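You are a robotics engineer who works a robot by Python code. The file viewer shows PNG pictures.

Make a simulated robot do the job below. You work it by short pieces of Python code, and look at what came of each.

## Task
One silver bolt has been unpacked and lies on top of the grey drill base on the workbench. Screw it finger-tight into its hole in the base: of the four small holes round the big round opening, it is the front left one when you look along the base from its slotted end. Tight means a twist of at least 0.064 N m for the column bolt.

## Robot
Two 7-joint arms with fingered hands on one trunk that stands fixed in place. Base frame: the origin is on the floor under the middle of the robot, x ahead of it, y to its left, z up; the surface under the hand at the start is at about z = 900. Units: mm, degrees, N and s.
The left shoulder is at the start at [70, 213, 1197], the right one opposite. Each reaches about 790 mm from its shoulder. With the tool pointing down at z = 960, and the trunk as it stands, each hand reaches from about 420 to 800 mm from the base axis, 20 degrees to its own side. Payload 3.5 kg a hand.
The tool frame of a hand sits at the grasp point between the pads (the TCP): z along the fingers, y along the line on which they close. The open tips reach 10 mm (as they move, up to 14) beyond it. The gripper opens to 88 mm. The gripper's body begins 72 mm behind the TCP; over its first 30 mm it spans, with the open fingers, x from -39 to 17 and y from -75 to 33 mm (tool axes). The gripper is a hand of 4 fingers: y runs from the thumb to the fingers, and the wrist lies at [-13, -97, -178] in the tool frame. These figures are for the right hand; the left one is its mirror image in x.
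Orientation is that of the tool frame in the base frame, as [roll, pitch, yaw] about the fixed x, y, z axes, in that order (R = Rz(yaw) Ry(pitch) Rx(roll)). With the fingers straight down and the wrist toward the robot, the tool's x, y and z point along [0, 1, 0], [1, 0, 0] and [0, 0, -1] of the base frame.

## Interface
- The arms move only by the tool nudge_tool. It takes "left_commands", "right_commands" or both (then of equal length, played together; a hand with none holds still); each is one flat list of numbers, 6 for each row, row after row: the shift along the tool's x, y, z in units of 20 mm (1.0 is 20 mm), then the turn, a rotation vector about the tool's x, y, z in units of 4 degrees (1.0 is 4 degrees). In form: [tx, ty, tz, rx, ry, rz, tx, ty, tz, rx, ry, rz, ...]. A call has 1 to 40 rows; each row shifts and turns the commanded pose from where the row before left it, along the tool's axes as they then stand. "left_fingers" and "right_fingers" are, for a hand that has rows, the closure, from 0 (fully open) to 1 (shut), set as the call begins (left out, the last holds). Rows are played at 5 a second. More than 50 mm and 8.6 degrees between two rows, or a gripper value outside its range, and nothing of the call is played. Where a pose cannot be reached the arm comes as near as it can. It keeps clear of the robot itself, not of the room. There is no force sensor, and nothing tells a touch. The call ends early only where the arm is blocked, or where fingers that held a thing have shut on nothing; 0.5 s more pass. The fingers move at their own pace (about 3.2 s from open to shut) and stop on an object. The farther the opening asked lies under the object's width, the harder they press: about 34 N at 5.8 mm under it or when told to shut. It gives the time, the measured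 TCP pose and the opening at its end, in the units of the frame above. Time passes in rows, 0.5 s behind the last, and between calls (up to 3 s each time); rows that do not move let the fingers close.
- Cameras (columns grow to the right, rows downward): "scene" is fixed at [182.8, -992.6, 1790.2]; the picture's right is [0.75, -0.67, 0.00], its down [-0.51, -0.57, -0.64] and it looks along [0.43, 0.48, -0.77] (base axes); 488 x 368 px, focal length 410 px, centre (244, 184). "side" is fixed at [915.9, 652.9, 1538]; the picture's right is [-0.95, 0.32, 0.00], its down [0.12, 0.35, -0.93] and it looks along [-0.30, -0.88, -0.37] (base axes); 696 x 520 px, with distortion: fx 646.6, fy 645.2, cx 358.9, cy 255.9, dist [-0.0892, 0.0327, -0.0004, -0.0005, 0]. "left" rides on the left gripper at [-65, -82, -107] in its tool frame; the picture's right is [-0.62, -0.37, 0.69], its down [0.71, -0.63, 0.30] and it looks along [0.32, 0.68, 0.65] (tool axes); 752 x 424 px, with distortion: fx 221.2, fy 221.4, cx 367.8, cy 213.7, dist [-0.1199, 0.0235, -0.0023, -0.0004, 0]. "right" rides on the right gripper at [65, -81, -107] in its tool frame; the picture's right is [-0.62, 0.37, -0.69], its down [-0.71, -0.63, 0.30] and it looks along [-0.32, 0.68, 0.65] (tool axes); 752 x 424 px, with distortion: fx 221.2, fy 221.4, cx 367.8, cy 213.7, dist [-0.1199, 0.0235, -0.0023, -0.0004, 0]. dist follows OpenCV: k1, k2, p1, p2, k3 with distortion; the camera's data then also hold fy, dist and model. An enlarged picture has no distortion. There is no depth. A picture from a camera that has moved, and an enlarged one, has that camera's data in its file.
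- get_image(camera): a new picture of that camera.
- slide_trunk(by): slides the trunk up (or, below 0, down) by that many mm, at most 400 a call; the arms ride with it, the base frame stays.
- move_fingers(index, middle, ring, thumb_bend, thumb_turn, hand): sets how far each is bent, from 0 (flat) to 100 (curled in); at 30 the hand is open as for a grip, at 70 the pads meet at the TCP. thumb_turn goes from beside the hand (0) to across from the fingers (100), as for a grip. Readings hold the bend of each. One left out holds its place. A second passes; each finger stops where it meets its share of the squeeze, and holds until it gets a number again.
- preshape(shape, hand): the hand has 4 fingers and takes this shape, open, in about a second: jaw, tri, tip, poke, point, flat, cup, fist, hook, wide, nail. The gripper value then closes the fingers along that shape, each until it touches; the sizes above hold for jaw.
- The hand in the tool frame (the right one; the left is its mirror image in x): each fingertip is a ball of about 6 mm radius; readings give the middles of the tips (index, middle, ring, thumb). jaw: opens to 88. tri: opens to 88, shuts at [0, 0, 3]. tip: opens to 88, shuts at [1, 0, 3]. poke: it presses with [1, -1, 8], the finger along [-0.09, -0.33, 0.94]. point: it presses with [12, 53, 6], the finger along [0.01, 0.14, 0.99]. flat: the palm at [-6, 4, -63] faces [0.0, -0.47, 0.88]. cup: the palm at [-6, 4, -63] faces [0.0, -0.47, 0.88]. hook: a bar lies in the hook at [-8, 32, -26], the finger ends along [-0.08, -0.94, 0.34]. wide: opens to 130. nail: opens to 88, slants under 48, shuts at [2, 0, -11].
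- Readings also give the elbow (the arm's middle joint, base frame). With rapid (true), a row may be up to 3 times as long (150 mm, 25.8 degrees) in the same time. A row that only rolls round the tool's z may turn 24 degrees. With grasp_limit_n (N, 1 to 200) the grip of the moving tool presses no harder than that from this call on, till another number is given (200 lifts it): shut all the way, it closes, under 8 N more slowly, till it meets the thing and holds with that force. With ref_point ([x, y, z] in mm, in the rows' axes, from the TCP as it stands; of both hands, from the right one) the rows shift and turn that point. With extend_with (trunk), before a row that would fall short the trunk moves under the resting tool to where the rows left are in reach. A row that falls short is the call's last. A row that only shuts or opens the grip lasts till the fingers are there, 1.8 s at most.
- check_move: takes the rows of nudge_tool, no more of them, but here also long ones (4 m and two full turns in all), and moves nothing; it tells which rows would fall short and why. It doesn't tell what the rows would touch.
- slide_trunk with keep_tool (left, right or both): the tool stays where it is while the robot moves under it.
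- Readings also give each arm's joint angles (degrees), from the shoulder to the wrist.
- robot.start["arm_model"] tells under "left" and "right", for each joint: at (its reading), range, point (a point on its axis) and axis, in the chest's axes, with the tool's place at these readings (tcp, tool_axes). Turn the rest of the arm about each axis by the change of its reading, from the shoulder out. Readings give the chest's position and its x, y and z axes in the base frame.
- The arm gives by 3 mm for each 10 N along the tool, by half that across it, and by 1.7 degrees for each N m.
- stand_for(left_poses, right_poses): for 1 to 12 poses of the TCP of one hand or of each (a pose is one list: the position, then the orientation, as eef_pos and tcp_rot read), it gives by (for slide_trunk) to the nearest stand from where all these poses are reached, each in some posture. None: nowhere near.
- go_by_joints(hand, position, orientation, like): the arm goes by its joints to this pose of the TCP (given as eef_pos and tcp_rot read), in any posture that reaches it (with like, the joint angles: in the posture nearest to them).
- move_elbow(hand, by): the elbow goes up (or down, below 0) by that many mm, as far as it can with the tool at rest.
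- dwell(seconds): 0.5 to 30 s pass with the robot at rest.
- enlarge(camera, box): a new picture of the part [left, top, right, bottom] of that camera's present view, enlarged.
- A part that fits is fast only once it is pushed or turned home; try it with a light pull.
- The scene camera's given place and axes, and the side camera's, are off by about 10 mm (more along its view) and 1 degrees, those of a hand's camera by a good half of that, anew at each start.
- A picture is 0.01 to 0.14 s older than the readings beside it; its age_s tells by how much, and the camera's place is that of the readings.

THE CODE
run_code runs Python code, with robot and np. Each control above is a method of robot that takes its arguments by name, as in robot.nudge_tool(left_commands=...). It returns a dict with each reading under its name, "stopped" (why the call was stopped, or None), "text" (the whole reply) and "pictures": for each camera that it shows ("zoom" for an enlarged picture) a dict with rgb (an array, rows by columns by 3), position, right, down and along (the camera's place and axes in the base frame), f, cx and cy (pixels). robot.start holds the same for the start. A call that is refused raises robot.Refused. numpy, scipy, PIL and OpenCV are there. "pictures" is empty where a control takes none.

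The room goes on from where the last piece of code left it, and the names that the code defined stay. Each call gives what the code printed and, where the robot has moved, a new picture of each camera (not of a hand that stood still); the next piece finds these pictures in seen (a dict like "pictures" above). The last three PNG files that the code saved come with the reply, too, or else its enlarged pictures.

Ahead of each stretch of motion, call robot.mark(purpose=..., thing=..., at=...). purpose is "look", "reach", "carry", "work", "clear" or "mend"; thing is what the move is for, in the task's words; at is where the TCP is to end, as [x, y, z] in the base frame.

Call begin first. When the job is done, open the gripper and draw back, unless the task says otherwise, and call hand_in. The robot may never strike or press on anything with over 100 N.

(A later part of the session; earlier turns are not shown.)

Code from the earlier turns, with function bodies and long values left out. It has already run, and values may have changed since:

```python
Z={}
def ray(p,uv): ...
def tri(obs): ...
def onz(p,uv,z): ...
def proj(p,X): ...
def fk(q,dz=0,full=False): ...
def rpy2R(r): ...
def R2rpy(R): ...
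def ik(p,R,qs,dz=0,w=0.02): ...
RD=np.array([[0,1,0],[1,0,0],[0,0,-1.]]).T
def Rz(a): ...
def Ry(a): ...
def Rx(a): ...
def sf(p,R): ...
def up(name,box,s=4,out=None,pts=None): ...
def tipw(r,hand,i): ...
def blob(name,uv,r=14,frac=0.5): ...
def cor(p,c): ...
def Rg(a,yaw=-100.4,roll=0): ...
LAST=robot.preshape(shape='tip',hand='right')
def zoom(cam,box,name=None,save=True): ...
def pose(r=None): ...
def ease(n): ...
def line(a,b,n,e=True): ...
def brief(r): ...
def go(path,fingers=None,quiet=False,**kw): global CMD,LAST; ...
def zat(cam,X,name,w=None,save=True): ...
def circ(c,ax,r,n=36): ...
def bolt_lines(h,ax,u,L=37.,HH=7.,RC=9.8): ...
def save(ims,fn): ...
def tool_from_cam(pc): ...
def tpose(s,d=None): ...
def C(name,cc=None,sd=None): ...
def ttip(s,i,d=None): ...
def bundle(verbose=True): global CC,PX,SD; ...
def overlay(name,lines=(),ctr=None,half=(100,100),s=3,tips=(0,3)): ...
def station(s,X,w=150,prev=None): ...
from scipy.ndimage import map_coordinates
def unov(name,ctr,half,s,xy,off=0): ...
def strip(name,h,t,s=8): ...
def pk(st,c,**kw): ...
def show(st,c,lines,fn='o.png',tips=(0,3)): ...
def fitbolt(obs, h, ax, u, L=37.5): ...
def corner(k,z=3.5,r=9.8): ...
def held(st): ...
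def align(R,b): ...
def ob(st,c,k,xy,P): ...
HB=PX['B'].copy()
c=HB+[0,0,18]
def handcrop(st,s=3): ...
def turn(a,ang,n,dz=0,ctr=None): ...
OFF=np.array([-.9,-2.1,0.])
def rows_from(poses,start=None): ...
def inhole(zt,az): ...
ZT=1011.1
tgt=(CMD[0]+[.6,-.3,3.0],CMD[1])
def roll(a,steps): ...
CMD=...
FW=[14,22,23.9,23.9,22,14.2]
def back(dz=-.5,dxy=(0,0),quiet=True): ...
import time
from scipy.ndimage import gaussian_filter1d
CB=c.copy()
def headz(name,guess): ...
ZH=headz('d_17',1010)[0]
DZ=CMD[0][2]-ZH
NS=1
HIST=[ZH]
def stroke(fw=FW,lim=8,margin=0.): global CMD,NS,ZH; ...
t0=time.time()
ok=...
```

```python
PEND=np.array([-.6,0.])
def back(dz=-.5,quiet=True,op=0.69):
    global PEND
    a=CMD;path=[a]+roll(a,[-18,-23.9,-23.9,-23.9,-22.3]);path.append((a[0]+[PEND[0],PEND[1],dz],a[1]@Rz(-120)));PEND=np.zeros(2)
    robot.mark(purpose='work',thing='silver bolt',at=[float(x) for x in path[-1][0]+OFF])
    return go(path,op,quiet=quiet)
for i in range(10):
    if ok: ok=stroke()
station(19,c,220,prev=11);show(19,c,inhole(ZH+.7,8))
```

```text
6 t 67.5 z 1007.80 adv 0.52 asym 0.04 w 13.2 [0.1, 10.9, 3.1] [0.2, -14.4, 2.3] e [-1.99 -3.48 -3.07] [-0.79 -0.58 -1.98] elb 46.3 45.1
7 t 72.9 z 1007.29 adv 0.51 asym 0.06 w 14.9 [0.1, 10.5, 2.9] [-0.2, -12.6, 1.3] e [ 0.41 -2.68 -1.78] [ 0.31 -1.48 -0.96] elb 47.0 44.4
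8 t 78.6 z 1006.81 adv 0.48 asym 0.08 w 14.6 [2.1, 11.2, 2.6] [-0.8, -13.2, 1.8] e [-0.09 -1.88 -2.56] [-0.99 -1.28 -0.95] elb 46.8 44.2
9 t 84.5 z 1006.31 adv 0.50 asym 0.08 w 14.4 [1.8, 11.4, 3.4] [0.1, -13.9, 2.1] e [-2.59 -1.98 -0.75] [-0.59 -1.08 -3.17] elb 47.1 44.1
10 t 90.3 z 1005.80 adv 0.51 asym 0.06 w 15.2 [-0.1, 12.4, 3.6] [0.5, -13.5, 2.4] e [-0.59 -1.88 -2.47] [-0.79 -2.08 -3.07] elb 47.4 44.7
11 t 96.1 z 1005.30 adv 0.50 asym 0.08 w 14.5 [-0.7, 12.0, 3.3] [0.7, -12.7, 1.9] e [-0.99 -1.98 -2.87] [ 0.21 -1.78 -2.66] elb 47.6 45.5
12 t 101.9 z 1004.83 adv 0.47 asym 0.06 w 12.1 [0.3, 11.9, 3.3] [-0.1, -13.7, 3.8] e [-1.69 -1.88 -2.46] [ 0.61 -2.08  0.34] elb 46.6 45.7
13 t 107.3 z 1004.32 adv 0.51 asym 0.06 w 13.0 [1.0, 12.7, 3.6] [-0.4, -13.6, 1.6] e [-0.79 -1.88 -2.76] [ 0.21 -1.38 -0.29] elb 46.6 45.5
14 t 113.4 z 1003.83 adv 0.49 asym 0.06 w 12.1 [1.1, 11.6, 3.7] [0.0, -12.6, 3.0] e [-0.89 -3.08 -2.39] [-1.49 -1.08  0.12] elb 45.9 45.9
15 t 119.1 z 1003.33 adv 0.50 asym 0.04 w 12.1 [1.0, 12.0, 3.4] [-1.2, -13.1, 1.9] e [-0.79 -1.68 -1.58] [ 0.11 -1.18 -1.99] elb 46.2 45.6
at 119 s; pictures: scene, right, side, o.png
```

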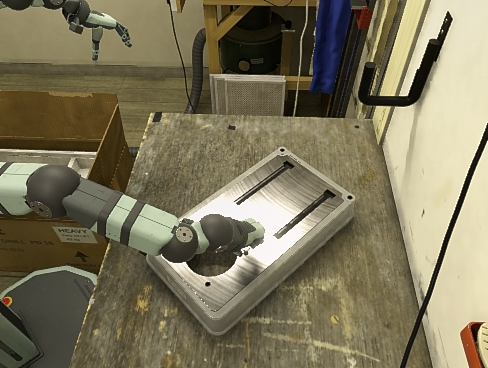

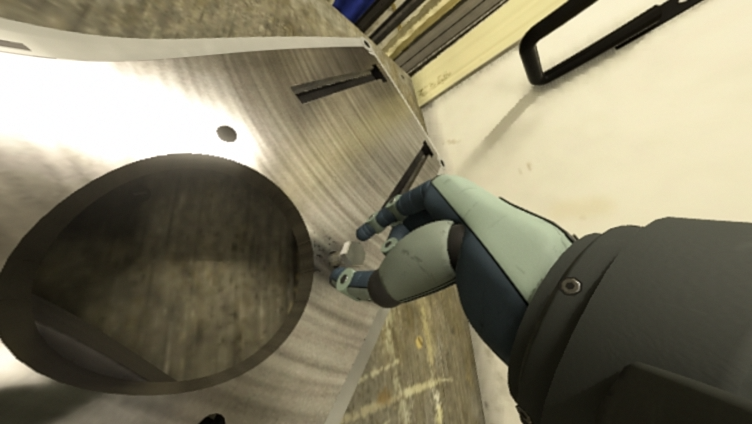

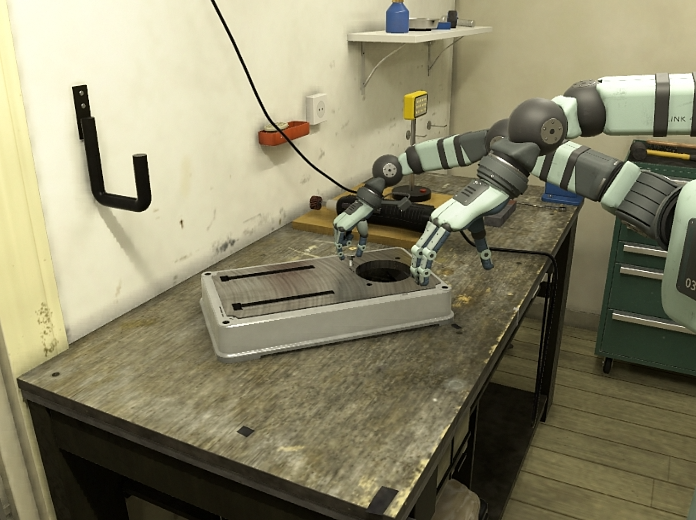

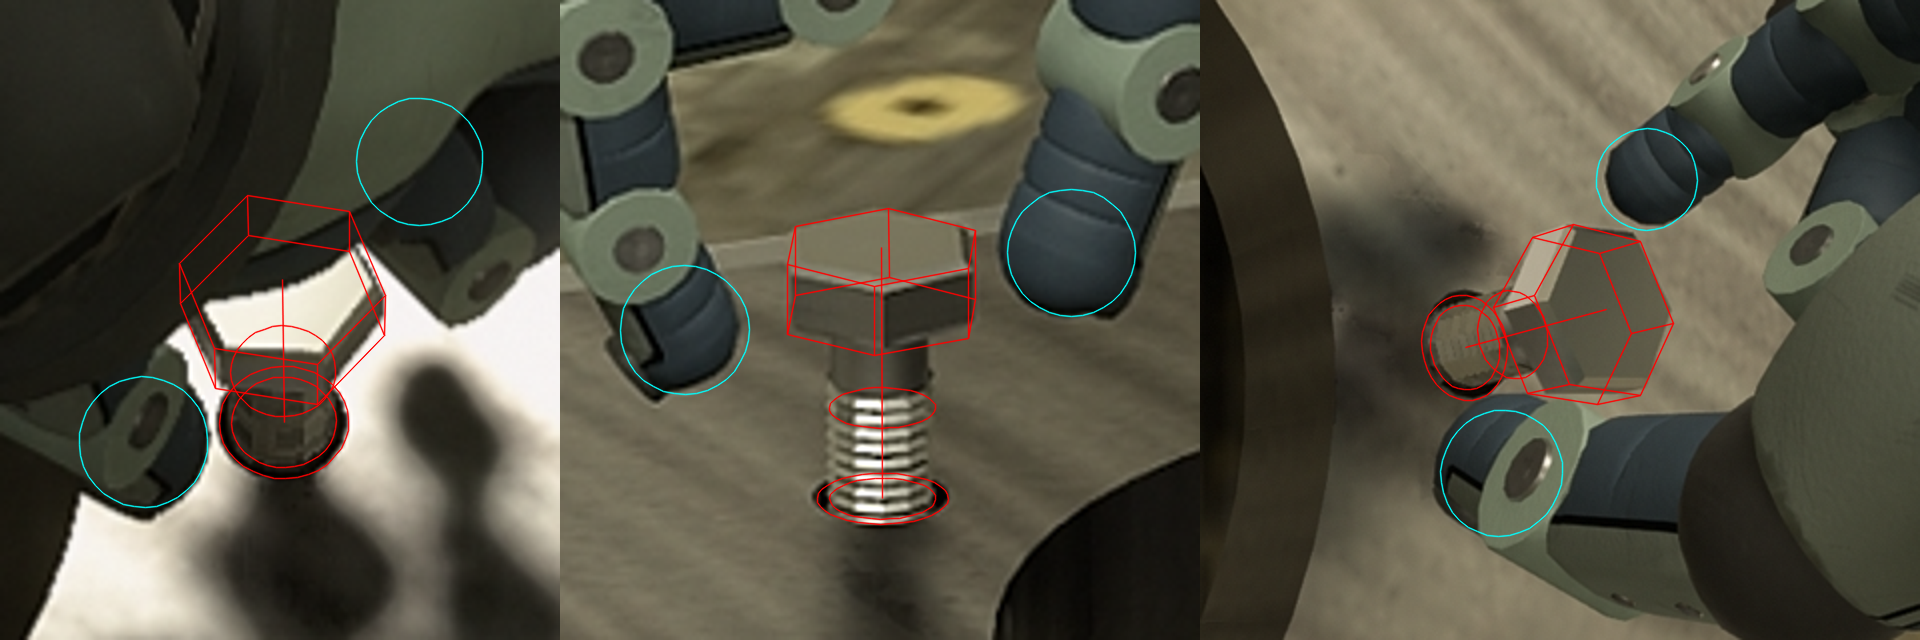

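```python
PEND=np.array([0,.4]);DZ+=.6
for i in range(12):
    if ok: ok=stroke()
station(20,c,220,prev=11);show(20,c,inhole(ZH+.7,11))
```

```text
16 t 124.7 z 1002.83 adv 0.50 asym 0.08 w 10.5 [0.7, 11.4, 4.2] [-0.3, -12.7, 2.3] e [-0.29 -2.38 -1.59] [ 0.11 -1.78  0.31] elb 46.9 45.5
17 t 130.6 z 1002.31 adv 0.52 asym 0.04 w 13.0 [1.8, 12.5, 2.5] [1.0, -13.4, 2.5] e [-0.39 -1.38 -2.59] [-0.59 -0.78 -2.29] elb 46.9 45.8
18 t 136.5 z 1001.81 adv 0.50 asym 0.08 w 13.6 [-0.1, 11.6, 3.0] [0.5, -12.9, 2.4] e [-0.39 -3.78 -2.19] [ 0.11 -2.48 -1.97] elb 46.5 44.9
19 t 142.5 z 1001.31 adv 0.50 asym 0.08 w 13.9 [-0.3, 10.4, 3.0] [0.2, -13.9, 2.1] e [-0.59 -3.18 -2.57] [-0.59 -0.48 -1.17] elb 46.8 45.3
20 t 148.3 z 1000.81 adv 0.50 asym 0.08 w 16.5 [1.0, 11.7, 2.6] [0.0, -13.1, 1.9] e [-0.09 -1.08 -0.67] [-0.19 -2.08 -0.67] elb 47.2 45.7
21 t 153.9 z 1000.31 adv 0.50 asym 0.04 w 15.0 [0.4, 12.0, 3.2] [1.6, -13.3, 2.5] e [-0.59 -2.38 -1.27] [ 0.61 -0.68 -0.37] elb 46.7 45.6
22 t 159.5 z 999.80 adv 0.51 asym 0.06 w 13.7 [0.1, 11.3, 3.9] [-0.5, -13.3, 1.9] e [-0.69 -3.78 -1.97] [-0.09 -1.58 -0.77] elb 46.1 45.5
23 t 166.2 z 999.30 adv 0.50 asym 0.04 w 11.2 [1.4, 12.9, 4.6] [1.3, -11.4, 2.5] e [-1.49 -0.98 -0.57] [ 0.31 -2.98 -0.36] elb 48.0 44.8
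24 t 171.4 z 998.95 adv 0.35 asym 0.10 w 7.6 [0.8, 5.0, 2.0] [3.6, -3.6, -0.2] e [ 8.11 -5.78 -0.36] [-1.09 -0.68 -1.76] elb 47.2 45.2
25 t 176.6 z 998.96 adv -0.01 asym 0.10 w 13.3 [0.7, 10.3, 2.9] [2.7, -11.7, 1.9] e [ 3.21 -5.28 -0.66] [ 0.01 -2.58  0.39] elb 47.6 44.3
at 177 s; pictures: scene, right, side, o.png
```

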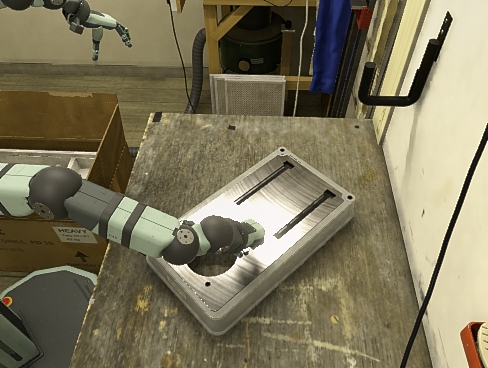

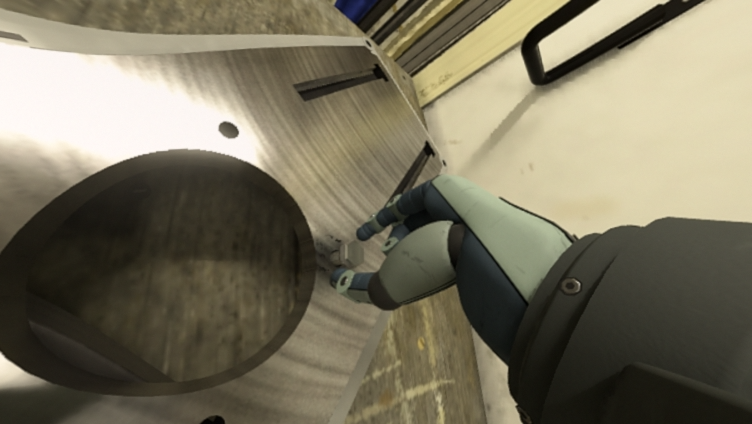

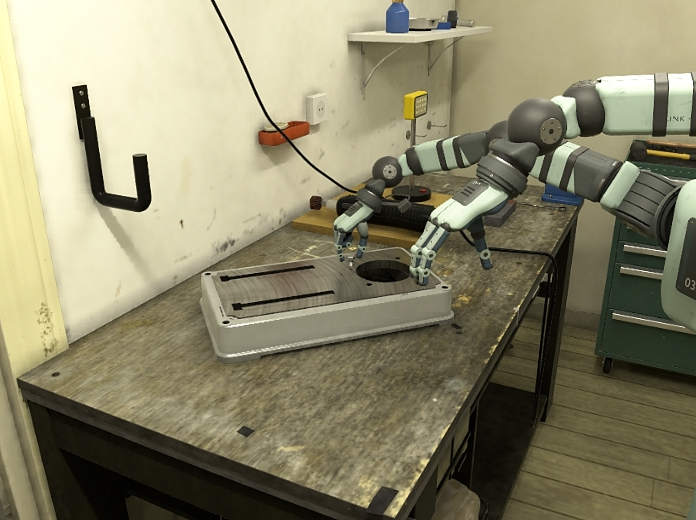

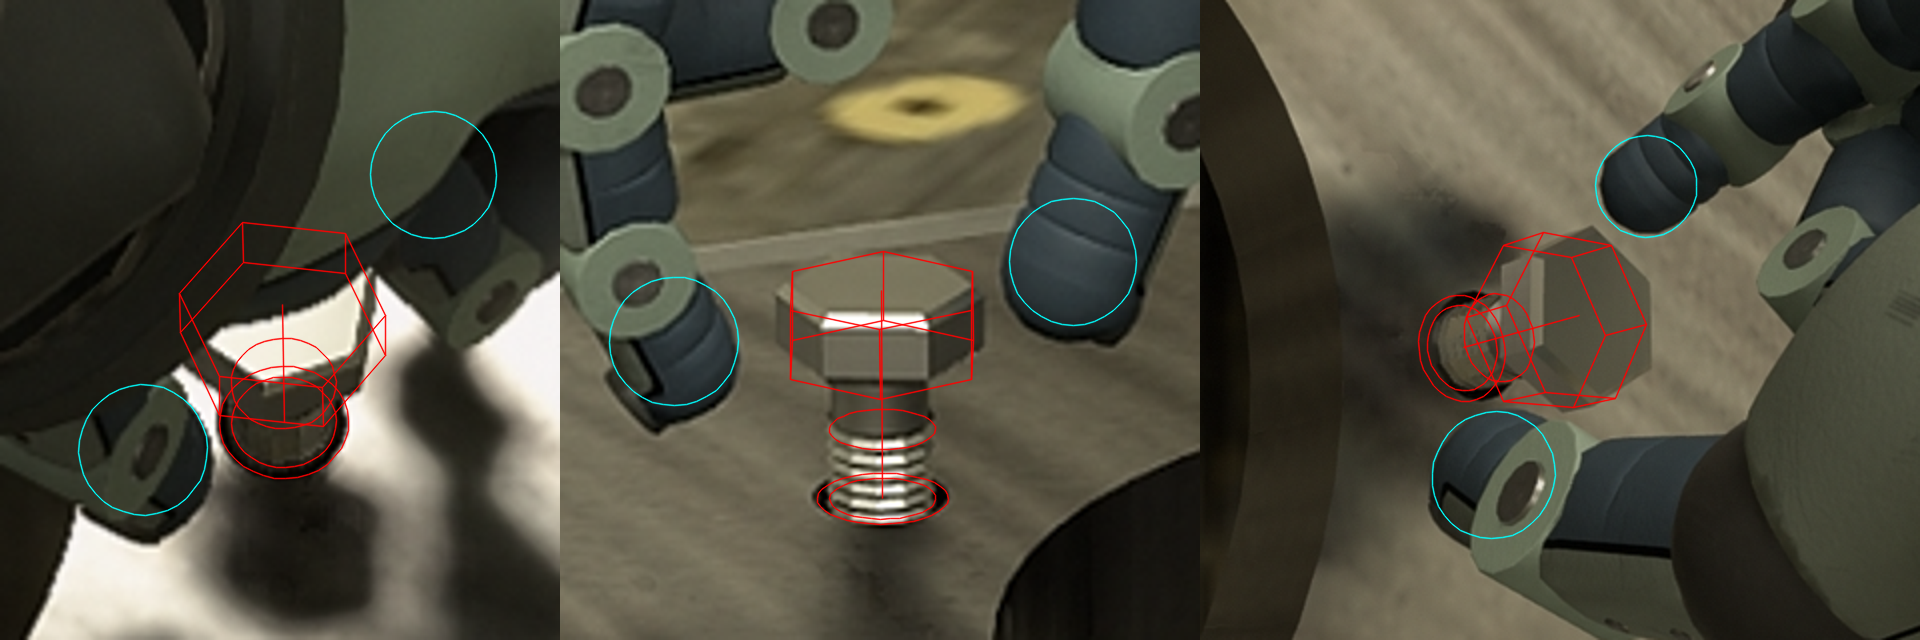

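```python
def headang(name,zh):
    p=C(name);g=Z[name]['rgb'].astype(float).mean(2)
    v=p['position']-HB;v[2]=0;v/=np.linalg.norm(v);w=np.cross([0,0,1.],v);xs=np.arange(-12,12,.02);prof=0
    for dz in np.arange(-3.3,-1,.3):
        b=HB+8*v;b[2]=zh+dz;uv=np.linspace(proj(p,b+xs[0]*w),proj(p,b+xs[-1]*w),len(xs));prof=prof+map_coordinates(g,[uv[:,1],uv[:,0]],order=3)
    d=np.abs(gaussian_filter1d(prof,10,order=1))
    from scipy.signal import find_peaks
    k,_=find_peaks(d,height=d.max()*.2,distance=30);return xs[k]
for k in(23,24,25): print(k,headang(f'd_k{k}',HIST[k-1]))
cc_=HB+[0,0,13]
save([overlay(n,[],ctr=cc_,half=(48,55),s=5,tips=()) for n in('d_k23','d_k24','d_f','d_k25')],'o2.png')
print(blob('d_20',proj(C('d_20'),PX['A']),24),proj(C('d_20'),PX['A']),blob('d_11',proj(C('d_11'),PX['A']),24),proj(C('d_11'),PX['A']))
```

```text
23 [-8.72 -0.46  8.26]
24 [-5.44  4.36  7.94  9.48]
25 [-5.44  4.36  7.98  9.46]
(455.11583333333334, 418.1270833333333) [455.99 418.52] (454.77650551314673, 430.2994062765055) [455.83 430.35]
at 177 s; pictures: o2.png
```

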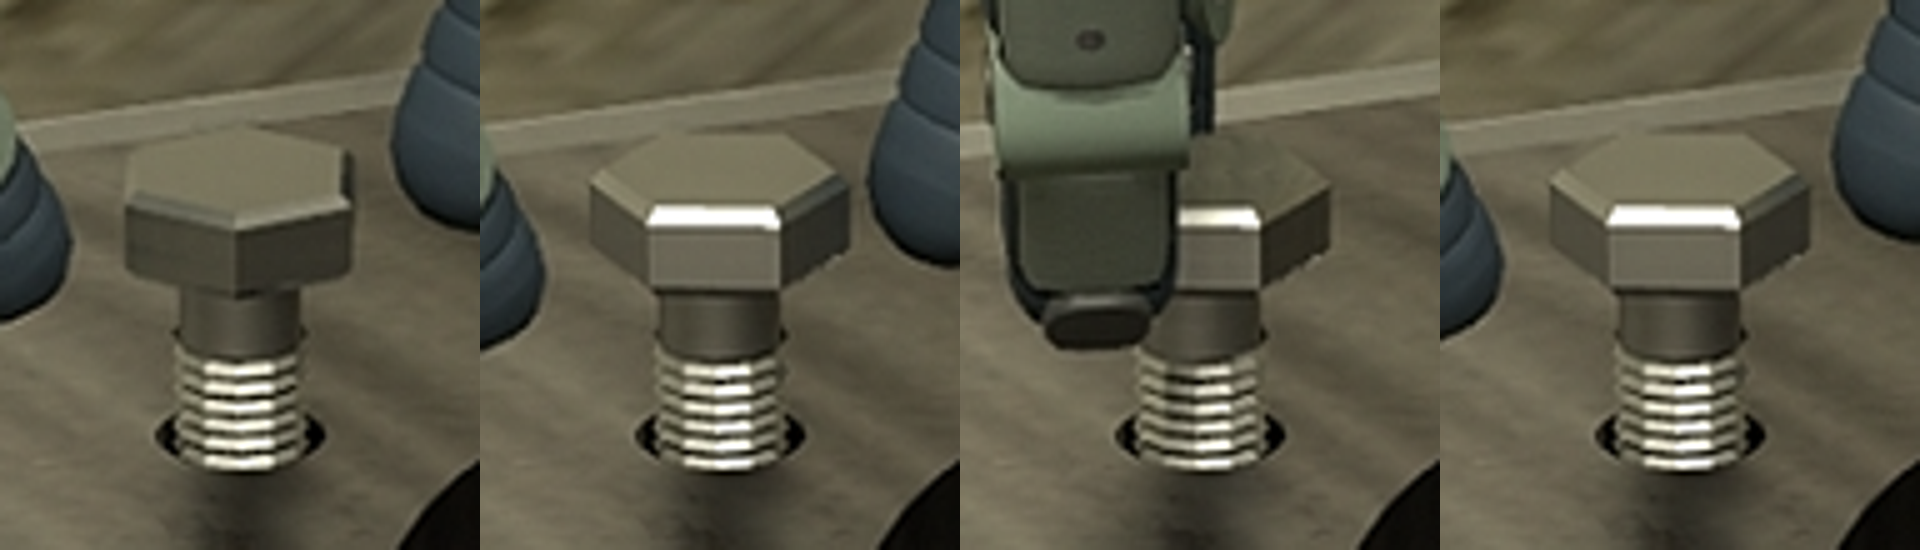

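```python
a=CMD;yaw=R2rpy(a[1])[2]-90;print(yaw)
tgt=(a[0]+[-.5,.2,-.8],Rz(-20.5)@RD)
robot.mark(purpose='work',thing='silver bolt',at=[float(x) for x in tgt[0]+OFF])
go(line(a,tgt,4,False),None)
a=CMD
go([a,a,a]+roll(a,[6,7,7,5,4]),1.0,grasp_limit_n=20)
if LAST['stopped']: CMD=pose()
station(21,c,220,prev=11);show(21,c,inhole(ZH+.7,-20.5))
print(headang('d_21',ZH))
```

```text
6.499999999999986
t 177.8 stopped None pos [506.2, -623.6, 998.7] rot [179.7, 0.0, 69.7] w 28.7
  tips [[0.1, 20.2, 3.5], [-7.3, -3.0, -39.8], [-20.9, -6.1, -45.2], [0.3, -20.9, 2.3]] bend [56.0, 93.0, 95.0, 56.0, 100.0] q [131.5, 37.3, -41.5, 68.8, -29.5, -15.7, -11.0] chest [3.4, -2.1, 1197.4]
  err [ 0.11 -2.18 -0.81] [-0.1  -0.28  0.2 ]
t 180.8 stopped None pos [507.6, -622.7, 997.5] rot [179.7, -0.3, 40.7] w 7.7
  tips [[2.0, 9.9, 4.1], [-7.5, -1.8, -50.4], [-20.7, -3.0, -55.0], [-5.7, -11.2, 1.9]] bend [65.0, 100.0, 100.0, 65.0, 100.0] q [131.2, 27.9, -37.6, 77.4, -7.2, -11.4, 13.2] chest [5.0, -2.4, 1196.5]
  err [ 1.51 -1.28 -2.01] [-0.03 -0.42  0.2 ]
[-5.48  4.34]
at 181 s; pictures: scene, right, side, o.png
```

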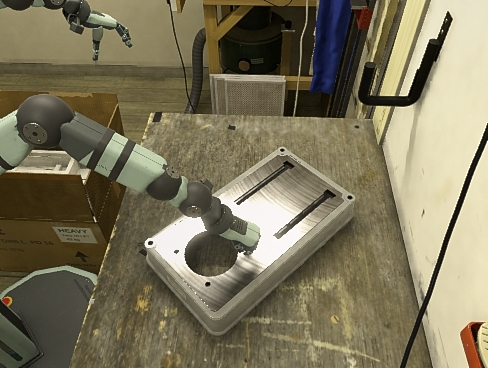

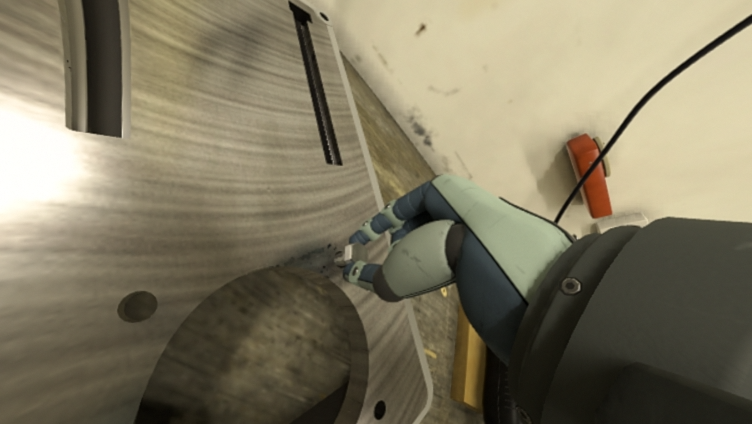

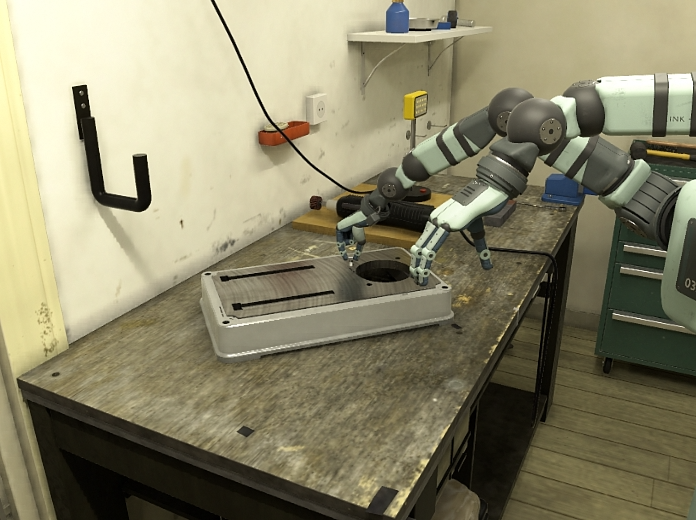

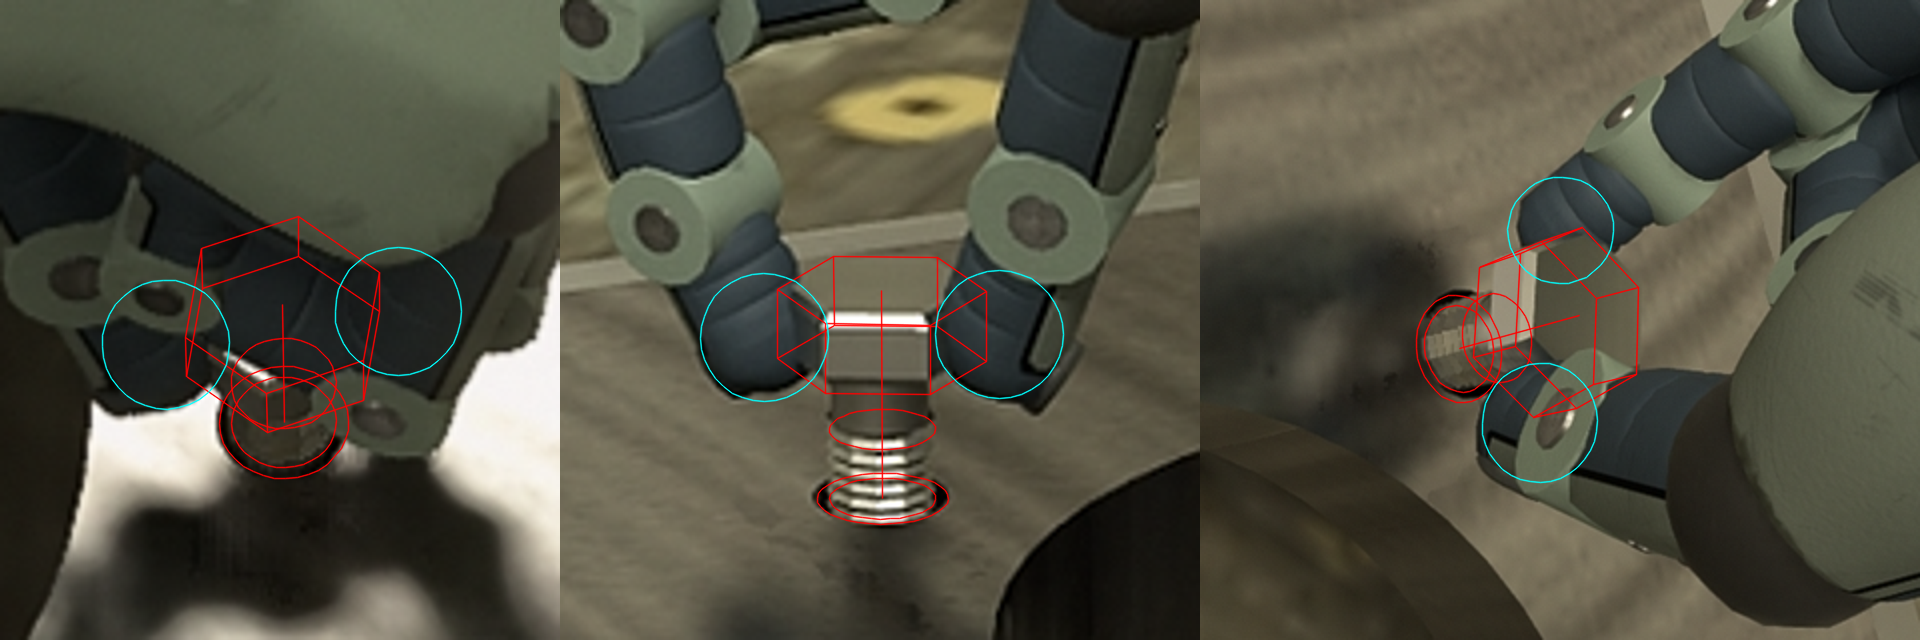

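```python
a=CMD
robot.mark(purpose='work',thing='silver bolt',at=[float(x) for x in a[0]+OFF])
go(roll(a,[8,8]))
if LAST['stopped']: CMD=pose()
station(22,c,220,prev=11);show(22,c,inhole(ZH+.7,-20.5))
print(headang('d_22',ZH))
```

```text
t 181.8 stopped None pos [509.3, -623.0, 997.0] rot [179.5, -0.5, 25.0] w 6.5
  tips [[2.5, 9.0, 3.9], [-7.5, -1.8, -50.4], [-20.7, -3.0, -55.0], [-7.9, -11.1, 1.2]] bend [66.0, 100.0, 100.0, 64.0, 100.0] q [128.7, 24.5, -34.1, 76.3, 4.4, -15.5, 27.2] chest [4.5, -3.8, 1196.7]
  err [ 3.21 -1.58 -2.51] [-0.24 -0.66  0.5 ]
[-5.48  4.34 11.08 11.74]
at 182 s; pictures: scene, right, side, o.png
```

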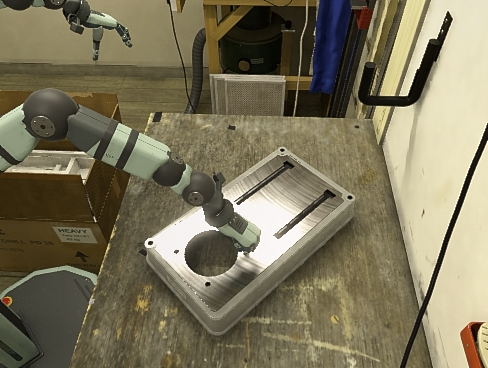

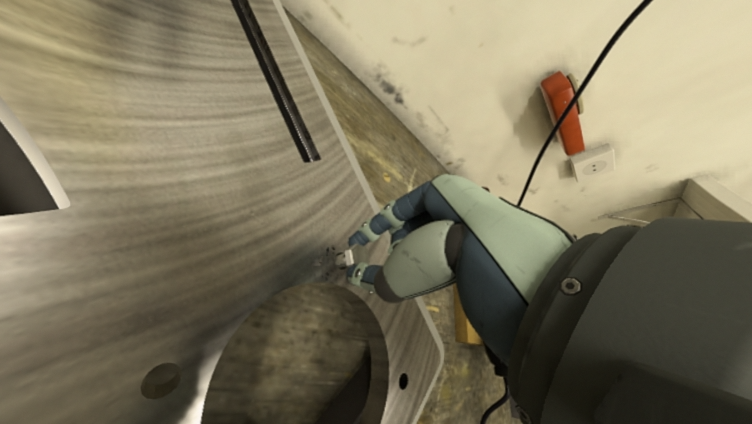

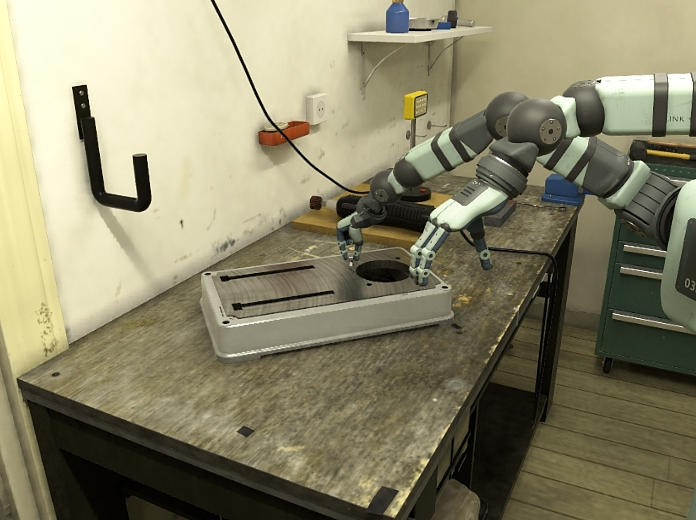

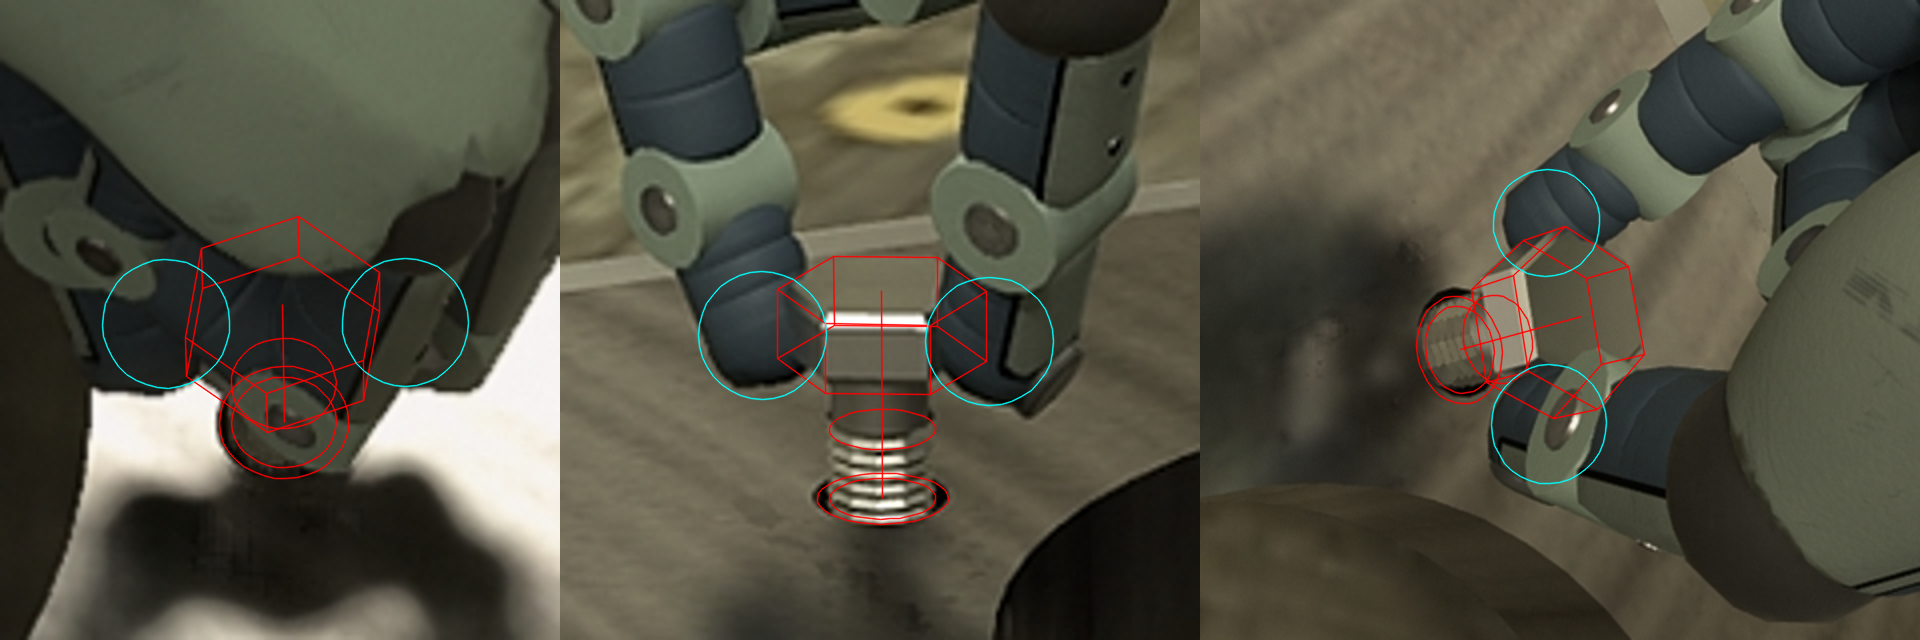

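```python
a=CMD
path=[a,a]+[(a[0]+d,a[1]) for d in([0,0,8],[0,0,26],[-6,8,52],[-18,24,80],[-34,46,106],[-50,68,128],[-62,84,143],[-66,90,148])]
t=robot.check_move(right_commands=rows_from(path,CMD))['text'];print(t)
robot.mark(purpose='clear',thing='silver bolt',at=[float(x) for x in path[-1][0]+OFF])
go(path,0.45)
zat('side',CB,'d_end');zat('scene',CB,'s_end')
print(headang('d_end',ZH),headz('d_end',ZH))
print(blob('d_end',proj(C('d_end'),PX['A']),24),proj(C('d_end'),PX['A']))
```

```text
every row is in reach
right fingertips at the last pose, as now bent (base frame): [[445.0, -540.0, 1142.0], [432.0, -533.0, 1196.0], [419.0, -538.0, 1201.0], [427.0, -526.0, 1145.0]]
t 186.3 stopped None pos [437.7, -532.2, 1146.0] rot [179.7, -0.1, 24.6] w 47.2
  tips [[0.4, 30.8, 3.2], [-6.7, -3.1, -38.8], [-20.2, -6.1, -47.2], [0.4, -31.5, 1.8]] bend [48.0, 93.0, 95.0, 49.0, 100.0] q [156.7, 3.8, -41.7, 103.3, 4.7, -22.8, 25.9] chest [3.6, -1.2, 1197.1]
  err [-2.39 -0.78 -1.51] [-0.23 -0.22  0.1 ]
[-5.46  4.36  7.98  9.46] (np.float64(998.9799999999545), np.float64(0.11999999999989086))
(455.30686517783295, 418.1004962779156) [455.99 418.52]
at 186 s; pictures: scene, right, side, d_end.png, s_end.png
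```

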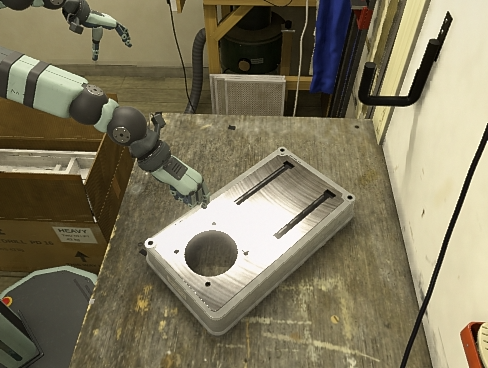

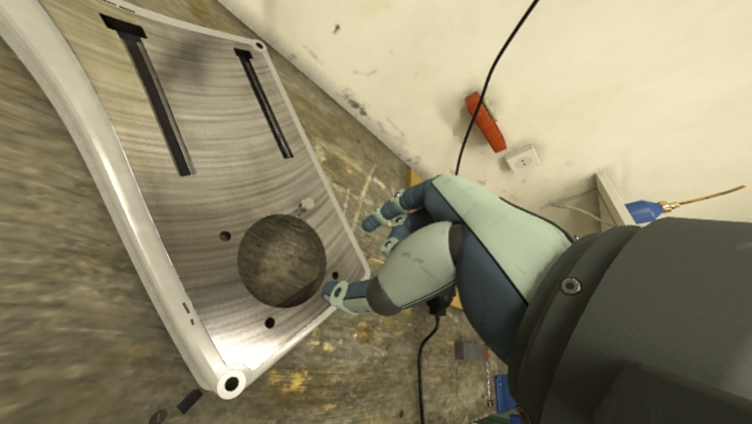

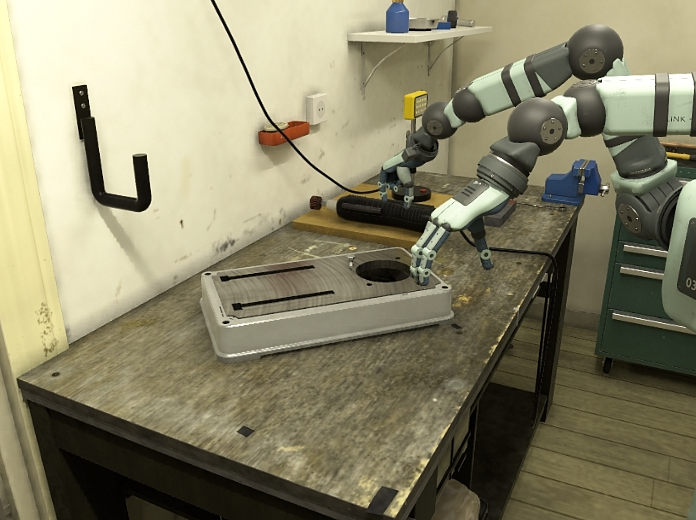

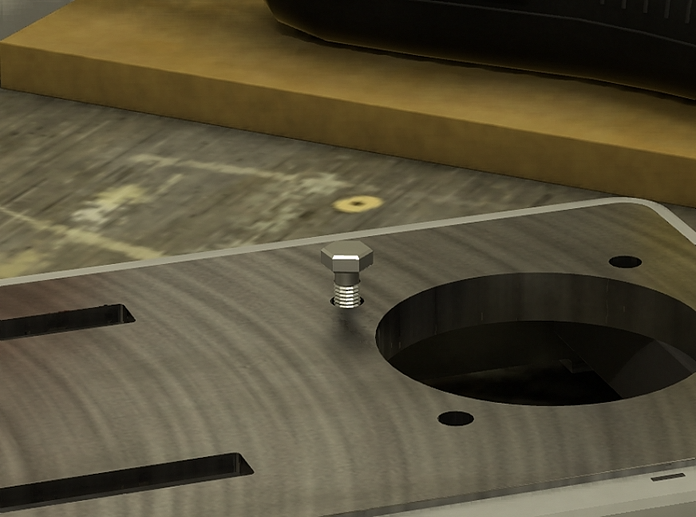

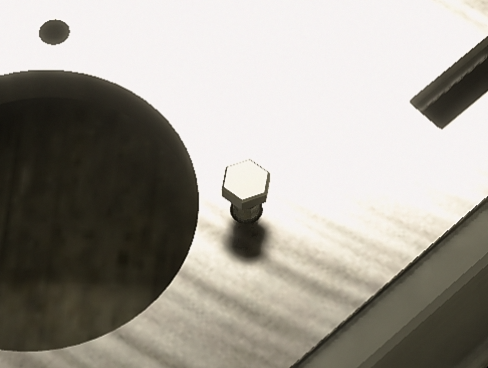

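Request:
hand_in()

```text
Handed in.
```

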